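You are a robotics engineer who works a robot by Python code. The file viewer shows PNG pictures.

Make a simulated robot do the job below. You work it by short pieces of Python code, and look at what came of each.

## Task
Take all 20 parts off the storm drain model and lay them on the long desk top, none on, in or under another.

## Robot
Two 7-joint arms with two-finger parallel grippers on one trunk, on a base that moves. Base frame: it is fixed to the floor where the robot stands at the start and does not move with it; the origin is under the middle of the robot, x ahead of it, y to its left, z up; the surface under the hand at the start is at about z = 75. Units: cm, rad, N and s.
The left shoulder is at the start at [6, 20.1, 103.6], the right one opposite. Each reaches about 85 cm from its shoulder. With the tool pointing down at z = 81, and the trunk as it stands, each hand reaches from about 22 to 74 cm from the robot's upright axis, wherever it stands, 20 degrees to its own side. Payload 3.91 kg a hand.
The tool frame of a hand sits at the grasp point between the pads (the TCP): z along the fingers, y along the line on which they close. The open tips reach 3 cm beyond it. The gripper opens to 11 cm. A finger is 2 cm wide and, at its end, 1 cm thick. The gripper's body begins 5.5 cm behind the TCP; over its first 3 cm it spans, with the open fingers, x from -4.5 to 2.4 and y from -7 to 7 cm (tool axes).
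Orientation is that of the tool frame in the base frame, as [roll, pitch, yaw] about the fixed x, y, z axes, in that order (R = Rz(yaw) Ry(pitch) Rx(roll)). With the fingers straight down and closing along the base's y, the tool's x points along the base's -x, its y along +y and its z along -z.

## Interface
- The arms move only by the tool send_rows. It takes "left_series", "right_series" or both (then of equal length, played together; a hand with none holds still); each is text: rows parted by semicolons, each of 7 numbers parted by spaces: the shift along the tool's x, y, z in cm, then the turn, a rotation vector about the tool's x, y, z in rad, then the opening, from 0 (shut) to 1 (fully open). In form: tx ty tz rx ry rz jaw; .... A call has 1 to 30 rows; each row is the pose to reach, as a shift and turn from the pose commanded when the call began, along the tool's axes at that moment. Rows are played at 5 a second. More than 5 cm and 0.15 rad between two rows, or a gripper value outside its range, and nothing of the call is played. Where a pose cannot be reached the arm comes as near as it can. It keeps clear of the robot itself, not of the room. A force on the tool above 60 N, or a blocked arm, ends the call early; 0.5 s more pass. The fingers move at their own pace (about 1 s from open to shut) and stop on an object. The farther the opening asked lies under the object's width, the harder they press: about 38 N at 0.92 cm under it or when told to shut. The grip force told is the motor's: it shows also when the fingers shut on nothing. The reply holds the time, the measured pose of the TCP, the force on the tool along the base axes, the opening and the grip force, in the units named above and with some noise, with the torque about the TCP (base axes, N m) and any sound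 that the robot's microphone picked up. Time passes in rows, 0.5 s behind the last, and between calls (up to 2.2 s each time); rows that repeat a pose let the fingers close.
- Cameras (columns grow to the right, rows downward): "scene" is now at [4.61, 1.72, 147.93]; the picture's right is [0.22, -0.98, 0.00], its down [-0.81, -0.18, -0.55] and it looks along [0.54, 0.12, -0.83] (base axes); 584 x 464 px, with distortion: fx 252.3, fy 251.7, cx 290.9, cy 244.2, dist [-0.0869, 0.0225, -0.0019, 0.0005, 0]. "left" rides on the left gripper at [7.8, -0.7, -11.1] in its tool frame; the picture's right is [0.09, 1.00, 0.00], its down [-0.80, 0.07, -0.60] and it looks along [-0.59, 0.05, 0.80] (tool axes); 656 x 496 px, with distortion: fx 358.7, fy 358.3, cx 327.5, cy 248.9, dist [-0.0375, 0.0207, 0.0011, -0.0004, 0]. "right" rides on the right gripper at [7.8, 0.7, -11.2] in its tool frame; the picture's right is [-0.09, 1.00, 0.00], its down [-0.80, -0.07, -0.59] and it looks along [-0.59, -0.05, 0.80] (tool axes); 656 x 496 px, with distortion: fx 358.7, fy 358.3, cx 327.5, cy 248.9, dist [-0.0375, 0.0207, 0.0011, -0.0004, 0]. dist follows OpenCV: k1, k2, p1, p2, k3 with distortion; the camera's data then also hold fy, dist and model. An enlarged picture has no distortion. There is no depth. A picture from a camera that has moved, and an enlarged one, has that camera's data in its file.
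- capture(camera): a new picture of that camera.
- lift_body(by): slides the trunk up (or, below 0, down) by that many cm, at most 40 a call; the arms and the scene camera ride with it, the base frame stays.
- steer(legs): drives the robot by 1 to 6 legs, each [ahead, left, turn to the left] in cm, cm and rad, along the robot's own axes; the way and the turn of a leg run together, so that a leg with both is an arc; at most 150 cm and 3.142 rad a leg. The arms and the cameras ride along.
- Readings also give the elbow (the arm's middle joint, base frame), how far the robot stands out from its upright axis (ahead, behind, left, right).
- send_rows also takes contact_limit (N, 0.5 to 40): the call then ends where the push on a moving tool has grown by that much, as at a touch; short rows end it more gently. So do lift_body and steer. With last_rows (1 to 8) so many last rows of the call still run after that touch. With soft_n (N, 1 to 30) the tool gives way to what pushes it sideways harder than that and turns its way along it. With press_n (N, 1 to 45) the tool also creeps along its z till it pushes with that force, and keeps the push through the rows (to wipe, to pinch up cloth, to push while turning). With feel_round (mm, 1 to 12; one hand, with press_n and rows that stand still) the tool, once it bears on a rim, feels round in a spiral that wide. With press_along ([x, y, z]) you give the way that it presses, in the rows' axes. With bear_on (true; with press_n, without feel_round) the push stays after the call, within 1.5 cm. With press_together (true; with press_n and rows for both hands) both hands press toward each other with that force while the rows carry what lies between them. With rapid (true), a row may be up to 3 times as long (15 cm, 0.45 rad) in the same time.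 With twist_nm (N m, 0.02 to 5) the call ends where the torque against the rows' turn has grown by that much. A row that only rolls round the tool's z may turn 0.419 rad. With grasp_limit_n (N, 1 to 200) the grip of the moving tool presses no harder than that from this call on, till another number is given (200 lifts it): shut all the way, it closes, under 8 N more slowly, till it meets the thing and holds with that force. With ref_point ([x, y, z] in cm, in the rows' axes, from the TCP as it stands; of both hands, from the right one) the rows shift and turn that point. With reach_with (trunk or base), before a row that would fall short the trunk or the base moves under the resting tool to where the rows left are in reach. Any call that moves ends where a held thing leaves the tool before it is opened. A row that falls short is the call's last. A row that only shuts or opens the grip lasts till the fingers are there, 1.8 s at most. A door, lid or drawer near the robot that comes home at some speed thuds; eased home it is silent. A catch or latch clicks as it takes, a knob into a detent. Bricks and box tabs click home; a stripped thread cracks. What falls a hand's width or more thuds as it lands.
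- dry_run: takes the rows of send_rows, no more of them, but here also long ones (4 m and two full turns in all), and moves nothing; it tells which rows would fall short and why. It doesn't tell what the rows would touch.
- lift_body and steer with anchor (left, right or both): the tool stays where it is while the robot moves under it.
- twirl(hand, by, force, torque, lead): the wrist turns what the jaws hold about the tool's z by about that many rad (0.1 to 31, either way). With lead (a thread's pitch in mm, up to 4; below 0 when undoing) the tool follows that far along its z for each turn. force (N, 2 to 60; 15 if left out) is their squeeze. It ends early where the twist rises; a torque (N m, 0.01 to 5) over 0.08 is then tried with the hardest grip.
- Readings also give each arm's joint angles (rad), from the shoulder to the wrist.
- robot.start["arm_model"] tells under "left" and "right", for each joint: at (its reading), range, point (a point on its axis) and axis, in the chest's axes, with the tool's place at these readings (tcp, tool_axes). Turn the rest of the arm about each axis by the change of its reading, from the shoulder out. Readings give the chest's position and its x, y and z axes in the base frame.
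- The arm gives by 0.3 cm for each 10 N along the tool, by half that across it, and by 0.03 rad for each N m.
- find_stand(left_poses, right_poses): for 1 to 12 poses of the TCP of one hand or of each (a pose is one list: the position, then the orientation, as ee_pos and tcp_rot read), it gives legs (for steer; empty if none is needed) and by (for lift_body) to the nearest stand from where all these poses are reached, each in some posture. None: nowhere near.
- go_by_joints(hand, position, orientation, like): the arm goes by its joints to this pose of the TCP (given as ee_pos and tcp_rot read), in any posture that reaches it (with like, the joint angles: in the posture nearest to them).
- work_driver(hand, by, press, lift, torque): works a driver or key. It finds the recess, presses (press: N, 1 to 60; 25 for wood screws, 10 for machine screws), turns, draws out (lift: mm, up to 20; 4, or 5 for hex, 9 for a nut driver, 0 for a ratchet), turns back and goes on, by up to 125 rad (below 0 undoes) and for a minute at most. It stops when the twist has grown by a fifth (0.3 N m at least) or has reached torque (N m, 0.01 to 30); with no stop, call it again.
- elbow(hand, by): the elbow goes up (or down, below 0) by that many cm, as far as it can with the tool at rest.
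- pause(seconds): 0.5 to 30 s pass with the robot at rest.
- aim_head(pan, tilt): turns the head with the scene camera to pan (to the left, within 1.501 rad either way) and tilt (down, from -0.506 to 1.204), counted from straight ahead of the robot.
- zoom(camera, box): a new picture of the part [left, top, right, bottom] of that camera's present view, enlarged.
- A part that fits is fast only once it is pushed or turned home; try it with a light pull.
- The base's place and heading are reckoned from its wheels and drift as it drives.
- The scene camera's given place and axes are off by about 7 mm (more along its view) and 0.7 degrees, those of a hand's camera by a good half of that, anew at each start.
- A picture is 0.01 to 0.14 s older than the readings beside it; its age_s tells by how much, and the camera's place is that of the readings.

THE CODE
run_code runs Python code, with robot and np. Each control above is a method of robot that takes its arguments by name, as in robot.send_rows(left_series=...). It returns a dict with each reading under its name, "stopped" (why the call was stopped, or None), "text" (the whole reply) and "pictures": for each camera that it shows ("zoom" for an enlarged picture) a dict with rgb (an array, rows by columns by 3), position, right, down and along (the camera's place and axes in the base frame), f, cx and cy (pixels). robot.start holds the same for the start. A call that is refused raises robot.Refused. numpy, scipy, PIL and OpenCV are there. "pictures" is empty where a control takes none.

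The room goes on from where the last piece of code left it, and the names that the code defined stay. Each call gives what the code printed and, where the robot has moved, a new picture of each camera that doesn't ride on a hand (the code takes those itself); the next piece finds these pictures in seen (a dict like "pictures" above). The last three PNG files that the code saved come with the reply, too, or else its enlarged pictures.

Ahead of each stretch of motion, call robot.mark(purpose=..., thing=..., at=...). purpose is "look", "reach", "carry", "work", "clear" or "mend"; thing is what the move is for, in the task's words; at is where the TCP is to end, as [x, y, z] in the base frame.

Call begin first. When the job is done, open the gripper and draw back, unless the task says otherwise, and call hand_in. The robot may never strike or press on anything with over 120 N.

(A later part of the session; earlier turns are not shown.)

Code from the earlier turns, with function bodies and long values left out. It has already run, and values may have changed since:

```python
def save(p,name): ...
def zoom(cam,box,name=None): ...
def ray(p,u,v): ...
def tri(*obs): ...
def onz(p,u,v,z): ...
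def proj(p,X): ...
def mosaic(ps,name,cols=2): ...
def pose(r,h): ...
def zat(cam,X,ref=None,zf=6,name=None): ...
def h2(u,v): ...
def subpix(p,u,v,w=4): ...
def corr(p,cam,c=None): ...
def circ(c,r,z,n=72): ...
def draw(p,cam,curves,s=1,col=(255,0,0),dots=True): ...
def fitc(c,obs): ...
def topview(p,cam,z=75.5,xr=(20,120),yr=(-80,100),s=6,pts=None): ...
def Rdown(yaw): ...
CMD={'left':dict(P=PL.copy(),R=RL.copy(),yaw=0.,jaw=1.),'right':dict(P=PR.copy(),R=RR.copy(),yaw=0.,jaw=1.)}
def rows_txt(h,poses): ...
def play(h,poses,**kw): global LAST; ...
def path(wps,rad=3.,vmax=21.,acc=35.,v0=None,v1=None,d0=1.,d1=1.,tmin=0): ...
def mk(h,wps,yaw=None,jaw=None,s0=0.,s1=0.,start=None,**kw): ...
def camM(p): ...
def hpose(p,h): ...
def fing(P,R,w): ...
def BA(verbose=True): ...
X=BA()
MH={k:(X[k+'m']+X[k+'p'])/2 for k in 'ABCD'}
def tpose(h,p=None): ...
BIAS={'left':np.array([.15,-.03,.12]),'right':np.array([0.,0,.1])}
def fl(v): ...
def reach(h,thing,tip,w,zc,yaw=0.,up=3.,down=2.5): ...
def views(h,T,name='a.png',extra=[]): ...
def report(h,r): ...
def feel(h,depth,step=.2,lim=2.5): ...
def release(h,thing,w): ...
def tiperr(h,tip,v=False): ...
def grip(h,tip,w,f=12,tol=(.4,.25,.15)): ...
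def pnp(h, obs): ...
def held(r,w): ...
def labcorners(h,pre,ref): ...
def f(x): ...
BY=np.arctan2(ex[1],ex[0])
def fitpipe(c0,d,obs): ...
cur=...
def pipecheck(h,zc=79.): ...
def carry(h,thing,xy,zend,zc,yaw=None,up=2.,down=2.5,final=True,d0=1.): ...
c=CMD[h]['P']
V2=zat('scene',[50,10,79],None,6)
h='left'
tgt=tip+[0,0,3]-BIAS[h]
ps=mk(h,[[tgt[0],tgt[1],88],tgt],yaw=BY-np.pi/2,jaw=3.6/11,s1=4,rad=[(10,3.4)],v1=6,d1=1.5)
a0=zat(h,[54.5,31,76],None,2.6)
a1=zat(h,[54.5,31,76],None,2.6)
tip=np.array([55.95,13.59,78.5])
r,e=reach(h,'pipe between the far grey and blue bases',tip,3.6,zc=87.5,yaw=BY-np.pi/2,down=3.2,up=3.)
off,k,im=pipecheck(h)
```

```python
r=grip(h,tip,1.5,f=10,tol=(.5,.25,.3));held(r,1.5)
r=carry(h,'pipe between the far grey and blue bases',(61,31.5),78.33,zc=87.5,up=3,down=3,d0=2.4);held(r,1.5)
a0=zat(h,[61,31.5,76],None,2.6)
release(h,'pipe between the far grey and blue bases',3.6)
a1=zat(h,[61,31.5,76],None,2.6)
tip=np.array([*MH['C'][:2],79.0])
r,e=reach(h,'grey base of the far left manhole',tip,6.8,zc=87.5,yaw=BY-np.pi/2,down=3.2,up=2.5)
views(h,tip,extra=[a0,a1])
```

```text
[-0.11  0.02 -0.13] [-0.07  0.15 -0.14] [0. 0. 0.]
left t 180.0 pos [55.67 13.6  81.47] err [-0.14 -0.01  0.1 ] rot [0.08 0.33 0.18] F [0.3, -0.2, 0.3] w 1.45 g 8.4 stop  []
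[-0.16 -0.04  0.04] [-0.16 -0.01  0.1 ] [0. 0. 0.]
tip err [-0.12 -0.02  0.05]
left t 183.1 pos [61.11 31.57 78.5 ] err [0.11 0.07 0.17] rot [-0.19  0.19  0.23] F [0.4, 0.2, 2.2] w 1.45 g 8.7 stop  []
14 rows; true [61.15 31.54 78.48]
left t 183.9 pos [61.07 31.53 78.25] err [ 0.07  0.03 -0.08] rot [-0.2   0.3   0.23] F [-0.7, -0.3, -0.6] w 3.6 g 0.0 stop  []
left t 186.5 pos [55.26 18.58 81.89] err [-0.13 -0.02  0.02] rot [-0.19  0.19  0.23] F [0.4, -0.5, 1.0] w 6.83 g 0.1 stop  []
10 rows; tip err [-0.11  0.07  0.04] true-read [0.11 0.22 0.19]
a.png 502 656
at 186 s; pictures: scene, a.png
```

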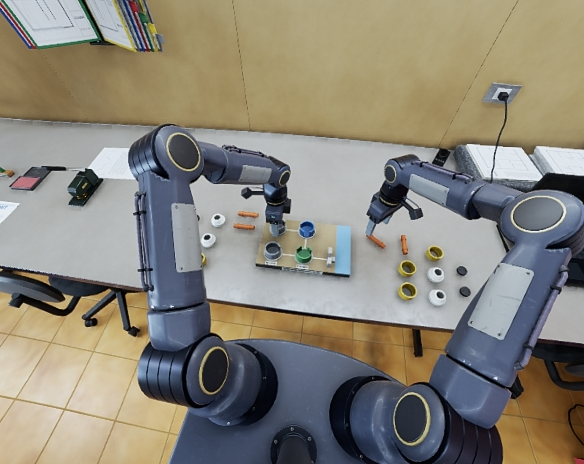

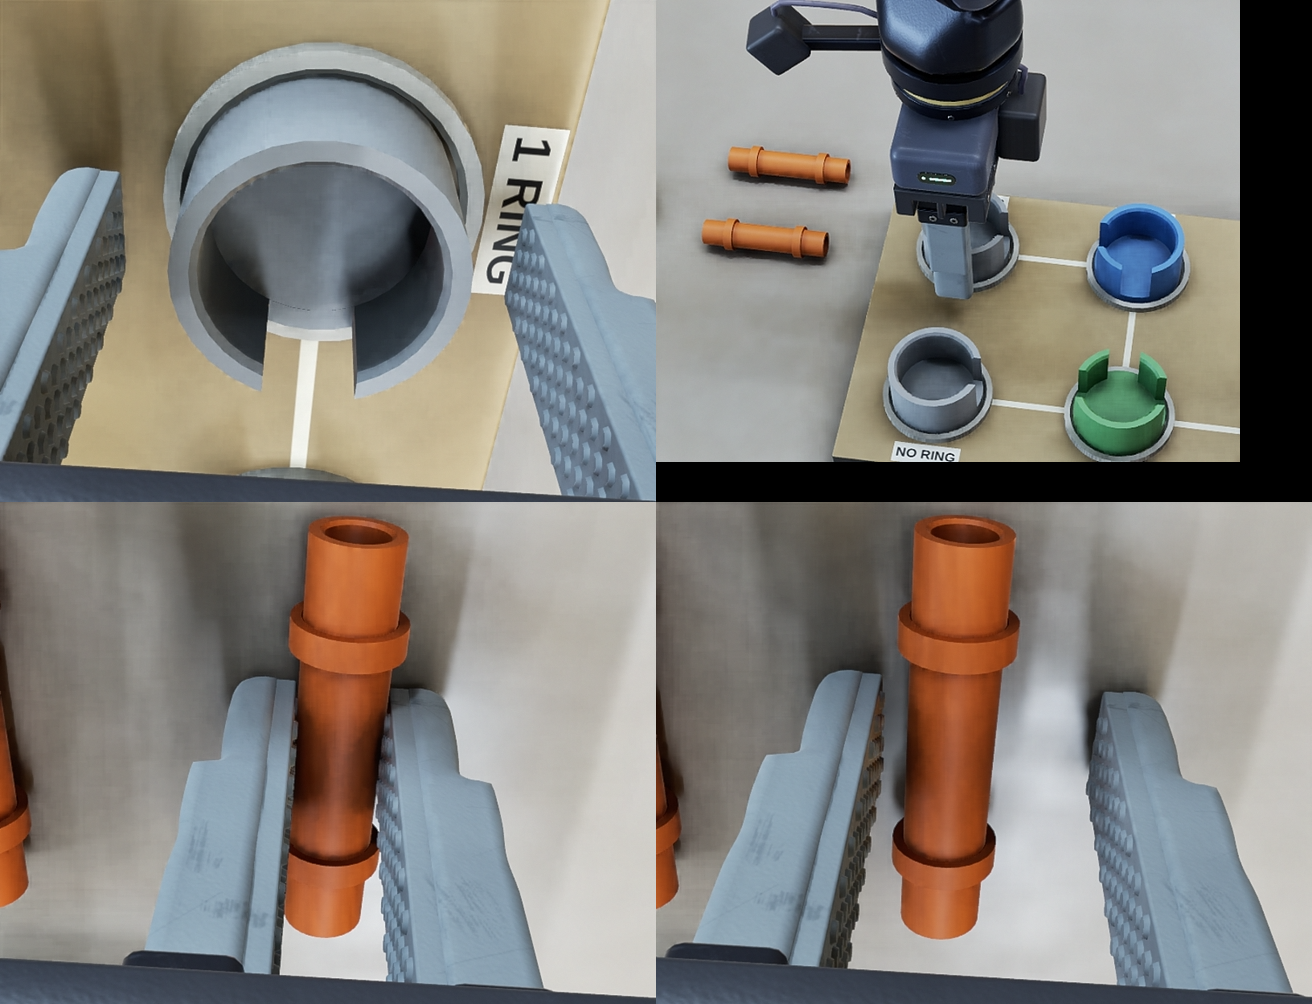

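```python
r=grip(h,tip,5,tol=(.5,.3,.3));held(r,5)
r=carry(h,'grey base of the far left manhole',(45.5,31),80.3,zc=86.5,up=2,down=2.5,final=False);held(r,5)
r=feel(h,1.4);assert r['stopped']
ZB_left=r[h+'_ee_pos'][2]
a0=zat(h,[45.5,31,77],None,2.6)
release(h,'grey base of the far left manhole',6.8)
tip=np.array([*MH['A'][:2],79.0])
r,e=reach(h,'grey base of the near left manhole',tip,6.8,zc=87.5,yaw=BY-np.pi/2,down=3.,up=3.)
views(h,tip,extra=[a0,zat('scene',[53,33,76],None,6)])
```

```text
[-0.16  0.21  0.08] [-0.14 -0.03  0.02] [0. 0. 0.]
left t 188.4 pos [55.23 18.43 81.98] err [-0.16 -0.17  0.11] rot [-0.19  0.19  0.23] F [0.5, -0.3, -0.6] w 4.94 g 10.3 stop  []
[-0.08  0.01  0.03] [-0.17 -0.18  0.11] [0. 0. 0.]
tip err [-0.09 -0.06  0.05]
left t 190.8 pos [45.29 30.88 80.33] err [-0.21 -0.12  0.03] rot [-0.08  0.2   0.23] F [0.0, -0.2, -0.3] w 4.93 g 10.0 stop  []
10 rows; true [45.36 30.84 80.31]
left t 192.5 pos [45.32 30.97 79.38] err [-0.18 -0.03  0.48] rot [-0.08  0.2   0.23] F [-0.4, -0.1, -0.3] w 4.93 g 10.4 stop stopped in row 6 (left hand): the force on the tool changed by as much as w []
true [45.46 31.03 79.63]
left t 193.3 pos [45.31 30.98 79.4 ] err [-0.19 -0.02  0.02] rot [-0.09  0.31  0.23] F [-0.3, -1.0, -0.4] w 6.81 g 0.0 stop  []
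left t 195.8 pos [45.32 17.78 81.96] err [-0.09  0.09  0.09] rot [-0.09  0.31  0.23] F [-0.6, 0.4, 0.4] w 6.81 g 0.1 stop  []
10 rows; tip err [-0.14  0.08  0.03] true-read [-0.03  0.01  0.03]
a.png 502 656
at 196 s; pictures: scene, a.png
```

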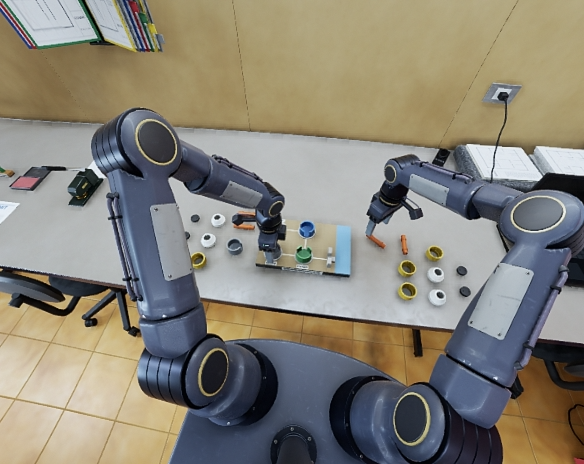

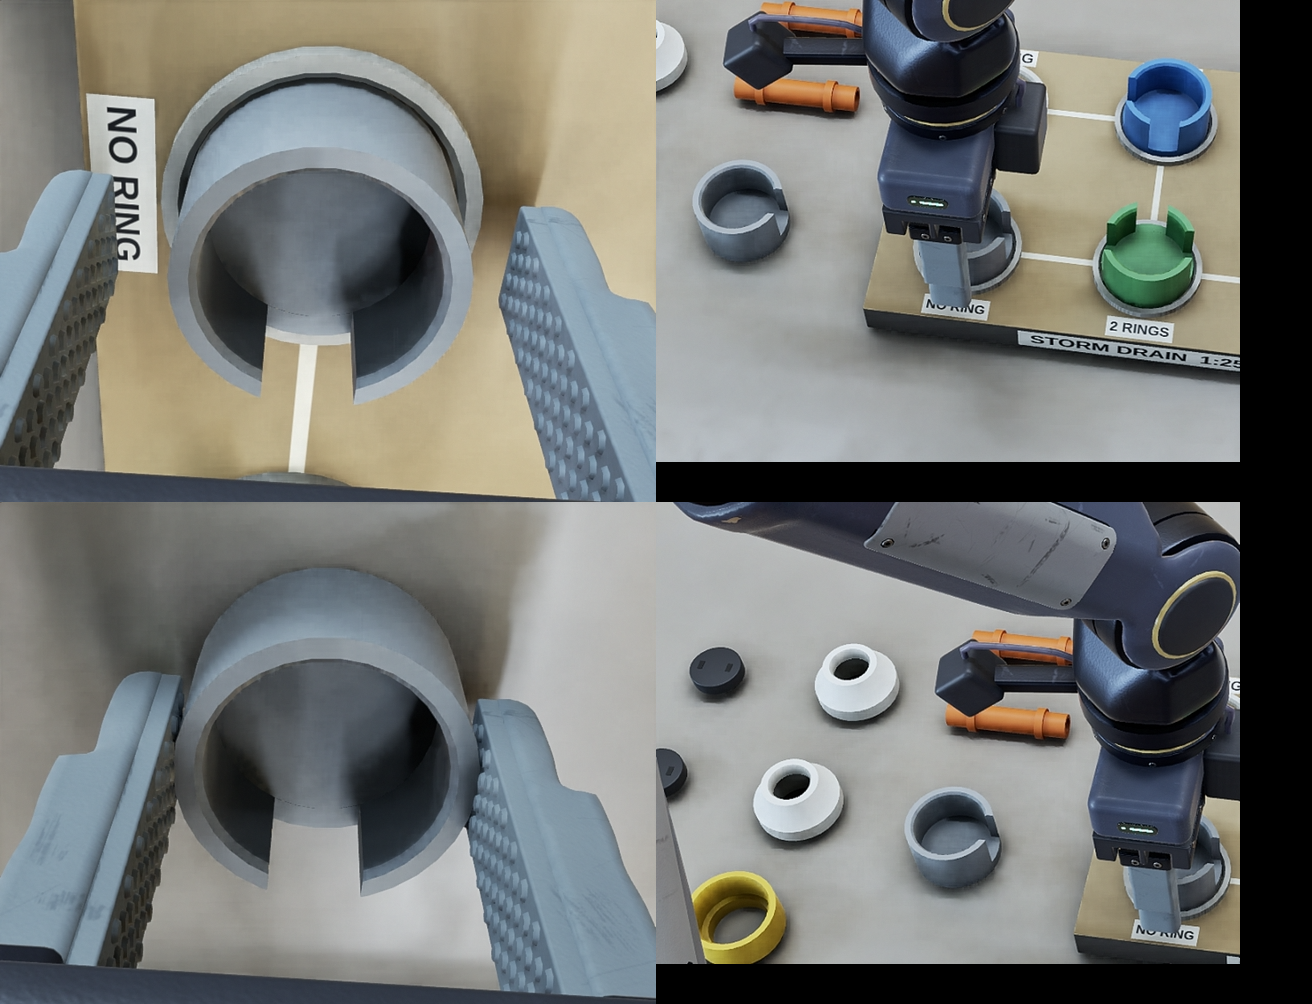

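```python
r=grip(h,tip,5,tol=(.5,.3,.3));held(r,5)
r=carry(h,'grey base of the near left manhole',(36.8,31),79.4,zc=87,up=2,down=3.3);held(r,5)
a0=zat(h,[36.8,31,77],None,2.6)
release(h,'grey base of the near left manhole',6.8)
c=CMD[h]['P'];tgt=np.array([c[0]+1.5,c[1],99.])
robot.mark(purpose='clear',thing='grey base of the near left manhole',at=fl(tgt))
r=play(h,mk(h,[[c[0],c[1],88],tgt],jaw=1.,s0=4,rad=[(4,4)]))
a1=zat('scene',[50,38,76],None,4)
h='right'
tip=np.array([MH['D'][0],MH['D'][1]+.05,79.0]);tgt=tip+[0,0,3]-BIAS[h]
robot.mark(purpose='reach',thing='blue base of the far right manhole',at=fl(tgt))
ps=mk(h,[[tgt[0],tgt[1],87],tgt],yaw=BY+np.pi/4,jaw=6.8/11,s1=4,rad=[(8,2.3)],v1=6,d1=1.5)
r=play(h,ps);print(len(ps),tiperr(h,tip,True))
views(h,tip,extra=[a0,a1])
```

```text
[-0.26  0.12 -0.01] [-0.1   0.09  0.09] [0. 0. 0.]
left t 197.6 pos [45.35 17.71 81.96] err [-0.06  0.02  0.09] rot [-0.08  0.2   0.23] F [1.0, 0.2, 1.5] w 4.94 g 11.1 stop  []
[-0.11  0.11  0.08] [-0.07  0.02  0.09] [0. 0. 0.]
tip err [-0.07  0.05  0.06]
left t 200.3 pos [36.79 30.89 79.62] err [-0.01 -0.11  0.22] rot [-0.13  0.14  0.12] F [-0.9, -0.8, 1.3] w 4.92 g 9.9 stop  []
12 rows; true [36.79 30.92 79.66]
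left t 200.8 pos [36.82 30.94 79.57] err [ 0.02 -0.06  0.17] rot [-0.13  0.14  0.12] F [0.4, 0.3, -0.7] w 6.83 g 0.1 stop  []
left t 203.0 pos [38.27 30.99 99.09] err [-0.03 -0.01  0.09] rot [-0.08  0.2   0.18] F [-0.3, 0.8, 0.2] w 10.99 g 0.1 stop  []
right t 205.4 pos [56.33  8.66 81.72] err [-0.03  0.07 -0.19] rot [-0.11  0.05  0.18] F [0.3, 0.0, 0.0] w 6.85 g 0.1 stop  []
[-0.18  0.   -0.26] [-0.03  0.07 -0.19] [0. 0. 0.]
10 [-0.08  0.02 -0.17]
a.png 502 656
at 205 s; pictures: scene, a.png
```

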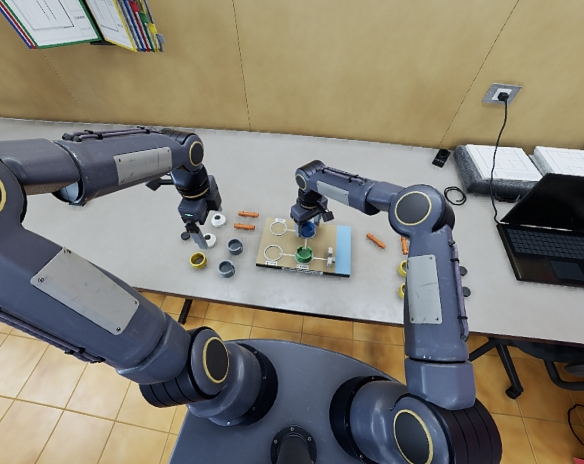

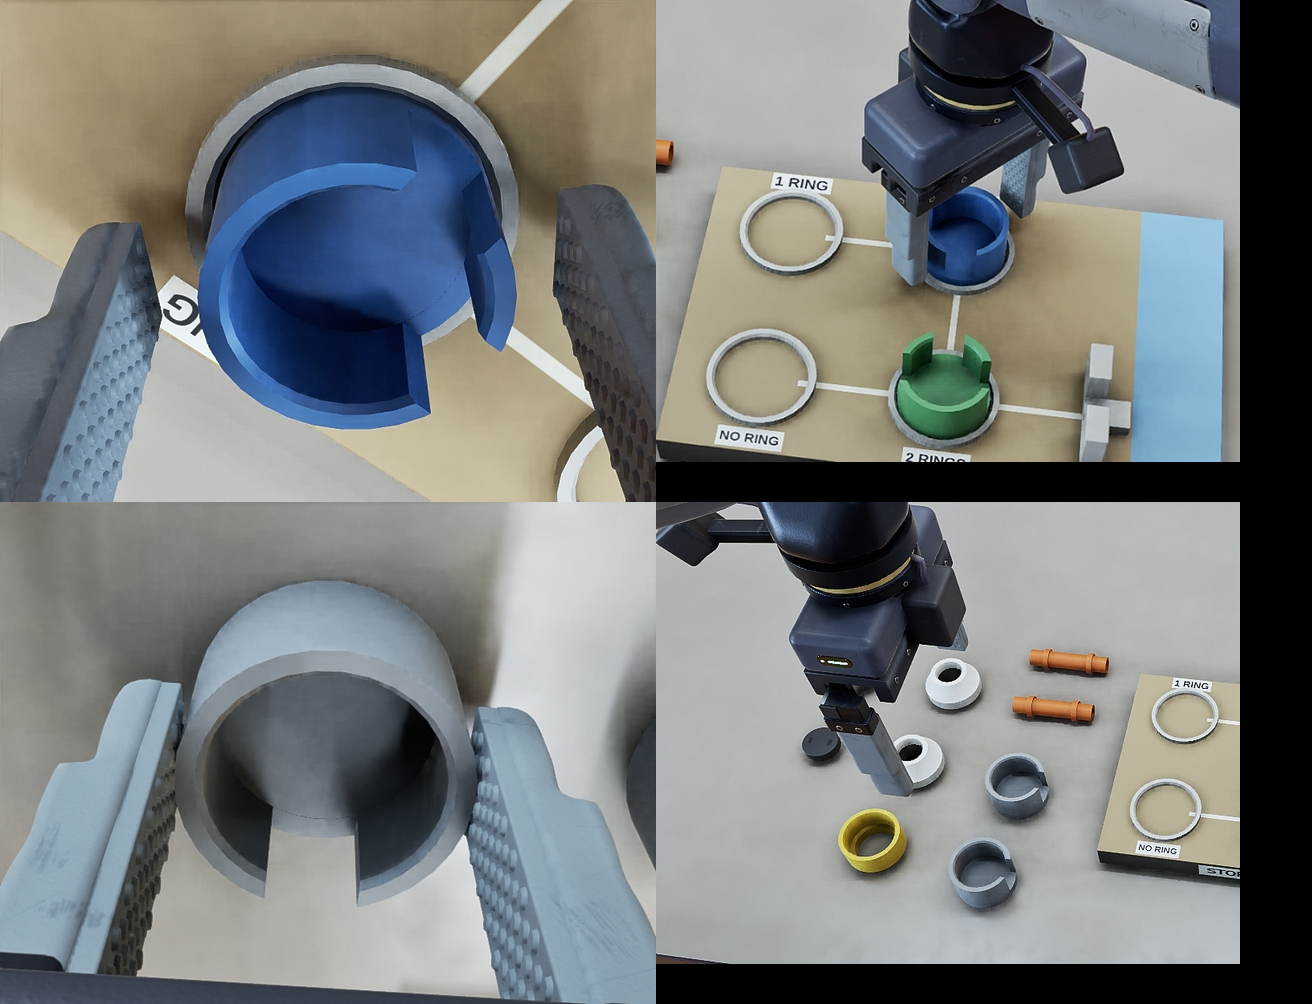

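```python
r=grip(h,tip,5,tol=(.5,.3,.35));held(r,5)
r=carry(h,'blue base of the far right manhole',(49.5,-15.5),79.47,zc=87.5,up=2.5,down=2.5);held(r,5)
a0=zat(h,[49.5,-15.5,77],None,2.6)
release(h,'blue base of the far right manhole',6.8)
tip=np.array([*MH['B'][:2],79.1])
r,e=reach(h,'green base of the near right manhole',tip,6.8,zc=88,yaw=BY+np.pi/4,down=3.,up=3.2)
views(h,tip,extra=[a0,zat('scene',[50,-22,76],None,4)])
```

```text
[-0.18  0.   -0.26] [-0.03  0.07 -0.19] [0. 0. 0.]
right t 207.3 pos [56.35  8.69 81.77] err [-0.01  0.1  -0.14] rot [-0.15  0.17  0.18] F [0.2, -0.6, 0.8] w 4.95 g 10.6 stop  []
[-0.15  0.19 -0.12] [-0.02  0.09 -0.14] [0. 0. 0.]
tip err [-0.07  0.11 -0.1 ]
right t 210.4 pos [ 49.52 -15.49  79.45] err [ 0.02  0.01 -0.02] rot [-0.15  0.17  0.18] F [-0.8, 0.8, 0.1] w 4.91 g 10.0 stop  []
14 rows; true [ 49.45 -15.24  79.44]
right t 211.2 pos [ 49.52 -15.49  79.49] err [0.02 0.01 0.02] rot [-0.22  0.45  0.18] F [-0.5, 0.5, 0.3] w 6.81 g 0.0 stop  []
right t 214.1 pos [46.31  7.74 81.81] err [-0.08  0.11 -0.2 ] rot [-0.29  0.36  0.18] F [0.1, 0.2, -0.2] w 6.81 g 0.2 stop  []
12 rows; tip err [-0.1   0.12 -0.1 ] true-read [0.03 0.17 0.21]
a.png 502 656
at 214 s; pictures: scene, a.png
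```

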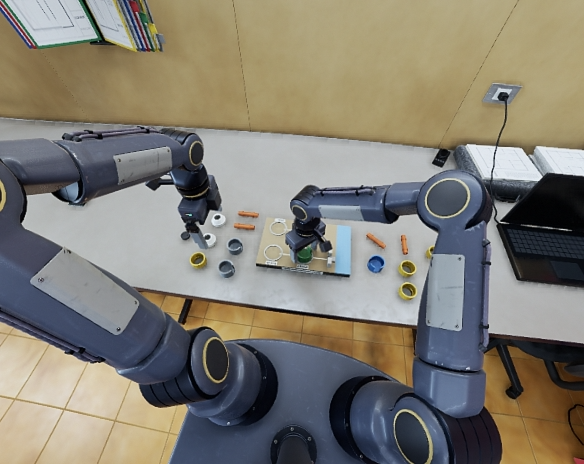

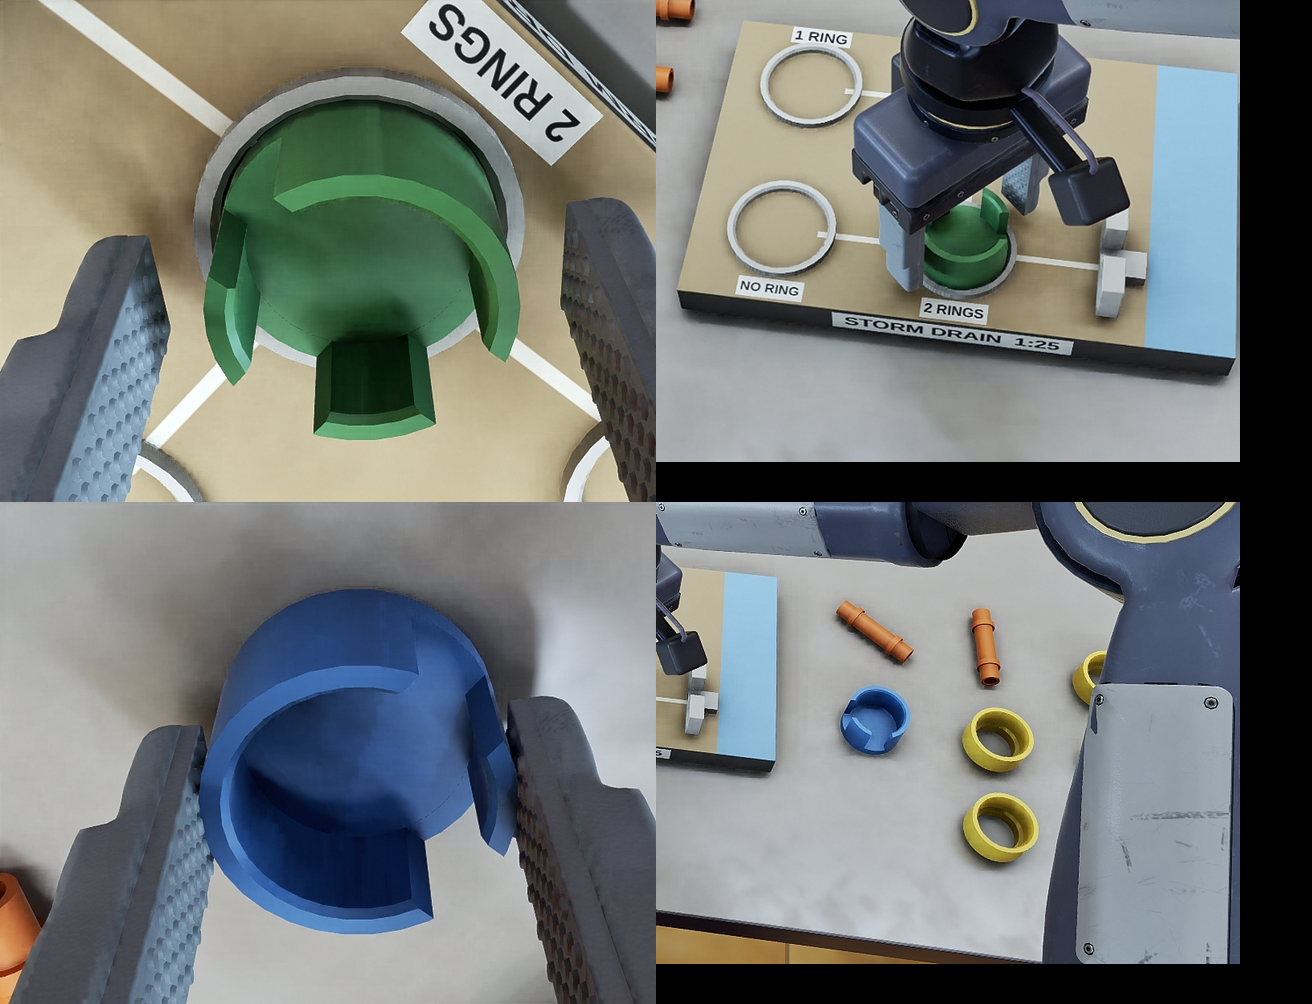

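```python
r=grip(h,tip,5,tol=(.5,.3,.35));held(r,5)
r=carry(h,'green base of the near right manhole',(41,-16),79.53,zc=88,up=3,down=3);held(r,5)
release(h,'green base of the near right manhole',6.8)
c=CMD[h]['P'];tgt=np.array([c[0],c[1],100.])
robot.mark(purpose='clear',thing='green base of the near right manhole',at=fl(tgt))
r=play(h,mk(h,[tgt],jaw=1.,s0=4))
E1=zat('scene',[50,38,76],None,4);E2=zat('scene',[51,8,77],None,4.5);E3=zat('scene',[50,-28,76],None,3.6)
mosaic([E1,E2,E3],'a.png')
mosaic([robot.capture(camera=k)['pictures'][k] for k in ('left','right')],'b.png')
print(proj(corr(E2,'scene'),[X[n] for n in ('b_nl','b_nr','b_fr','b_fl')]))
```

```text
[-0.16  0.21 -0.08] [-0.1  0.1 -0.2] [0. 0. 0.]
right t 216.0 pos [46.22  7.86 81.86] err [-0.17  0.23 -0.15] rot [-0.    0.27  0.29] F [0.1, 0.4, 1.8] w 4.94 g 11.3 stop  []
[-0.18  0.14 -0.07] [-0.19  0.23 -0.15] [0. 0. 0.]
tip err [-0.14  0.14 -0.08]
right t 219.7 pos [ 40.95 -15.79  79.56] err [-0.05  0.21  0.03] rot [-0.    0.27  0.29] F [-0.1, 0.1, 1.4] w 4.94 g 11.0 stop  []
14 rows; true [ 41.05 -15.82  79.53]
right t 220.5 pos [ 40.93 -15.8   79.45] err [-0.07  0.2  -0.08] rot [-0.09  0.34  0.29] F [0.2, -0.7, -0.7] w 6.81 g 0.0 stop  []
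right t 222.5 pos [ 40.89 -16.07  99.8 ] err [-0.11 -0.07 -0.2 ] rot [0.05 0.15 0.29] F [0.2, -0.4, 0.0] w 11.0 g 0.0 stop  []
a.png 462 584
b.png 496 656
[[ 84.32 309.76]
 [500.73 360.67]
 [503.05 148.99]
 [133.22 109.42]]
at 223 s; pictures: scene, a.png, b.png
```

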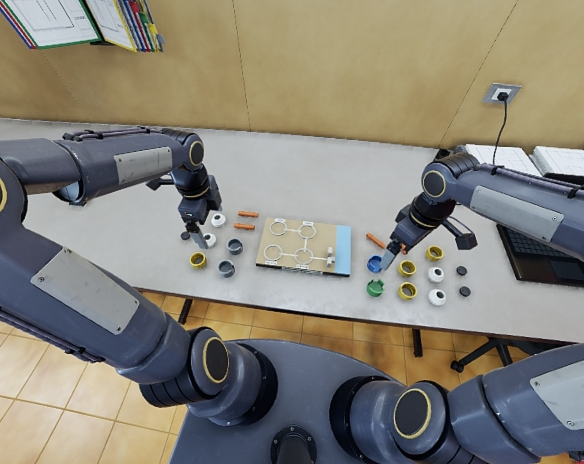

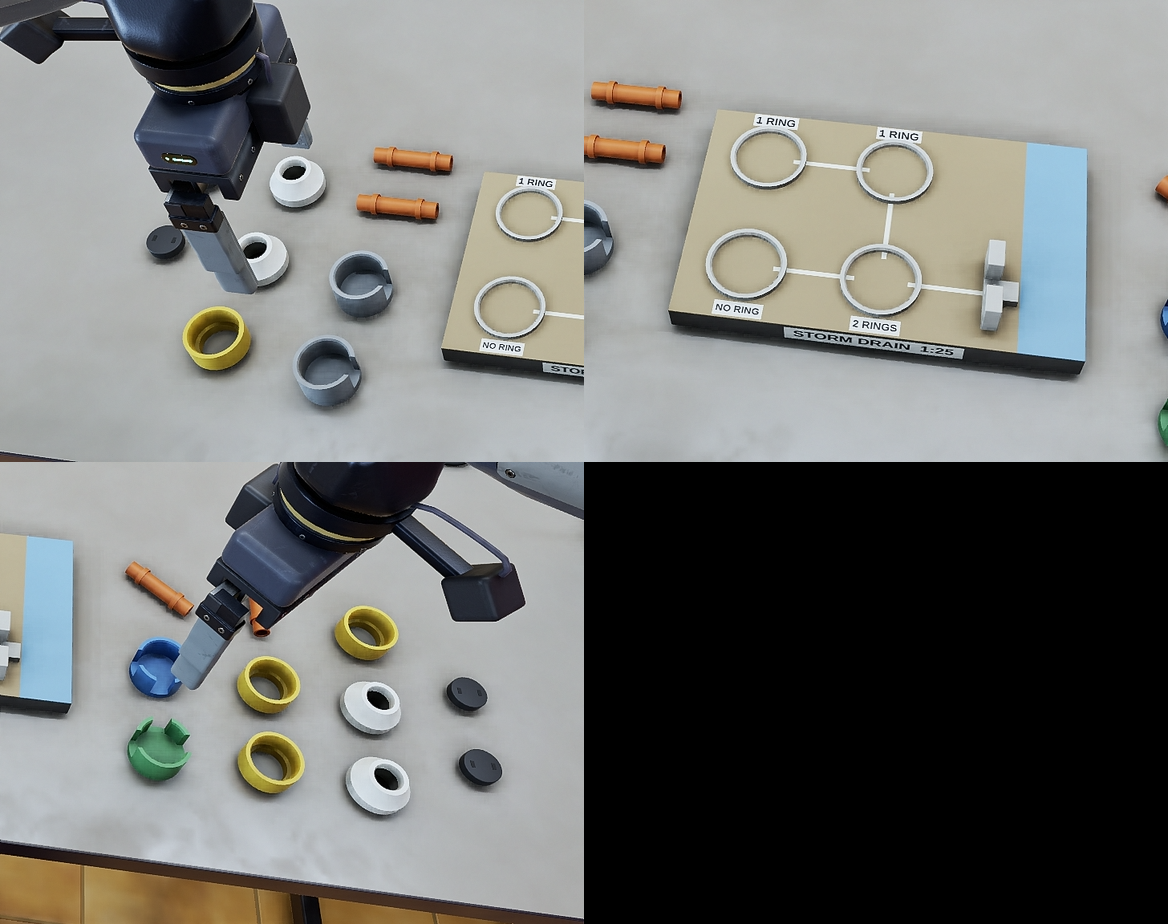

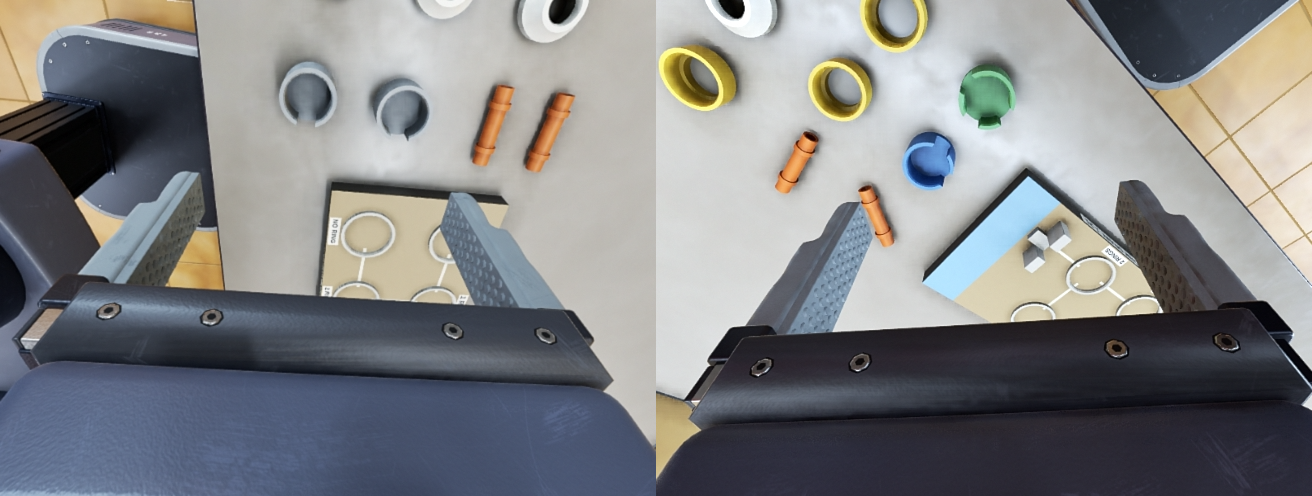

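Request:
hand_in()

```text
Handed in.
```

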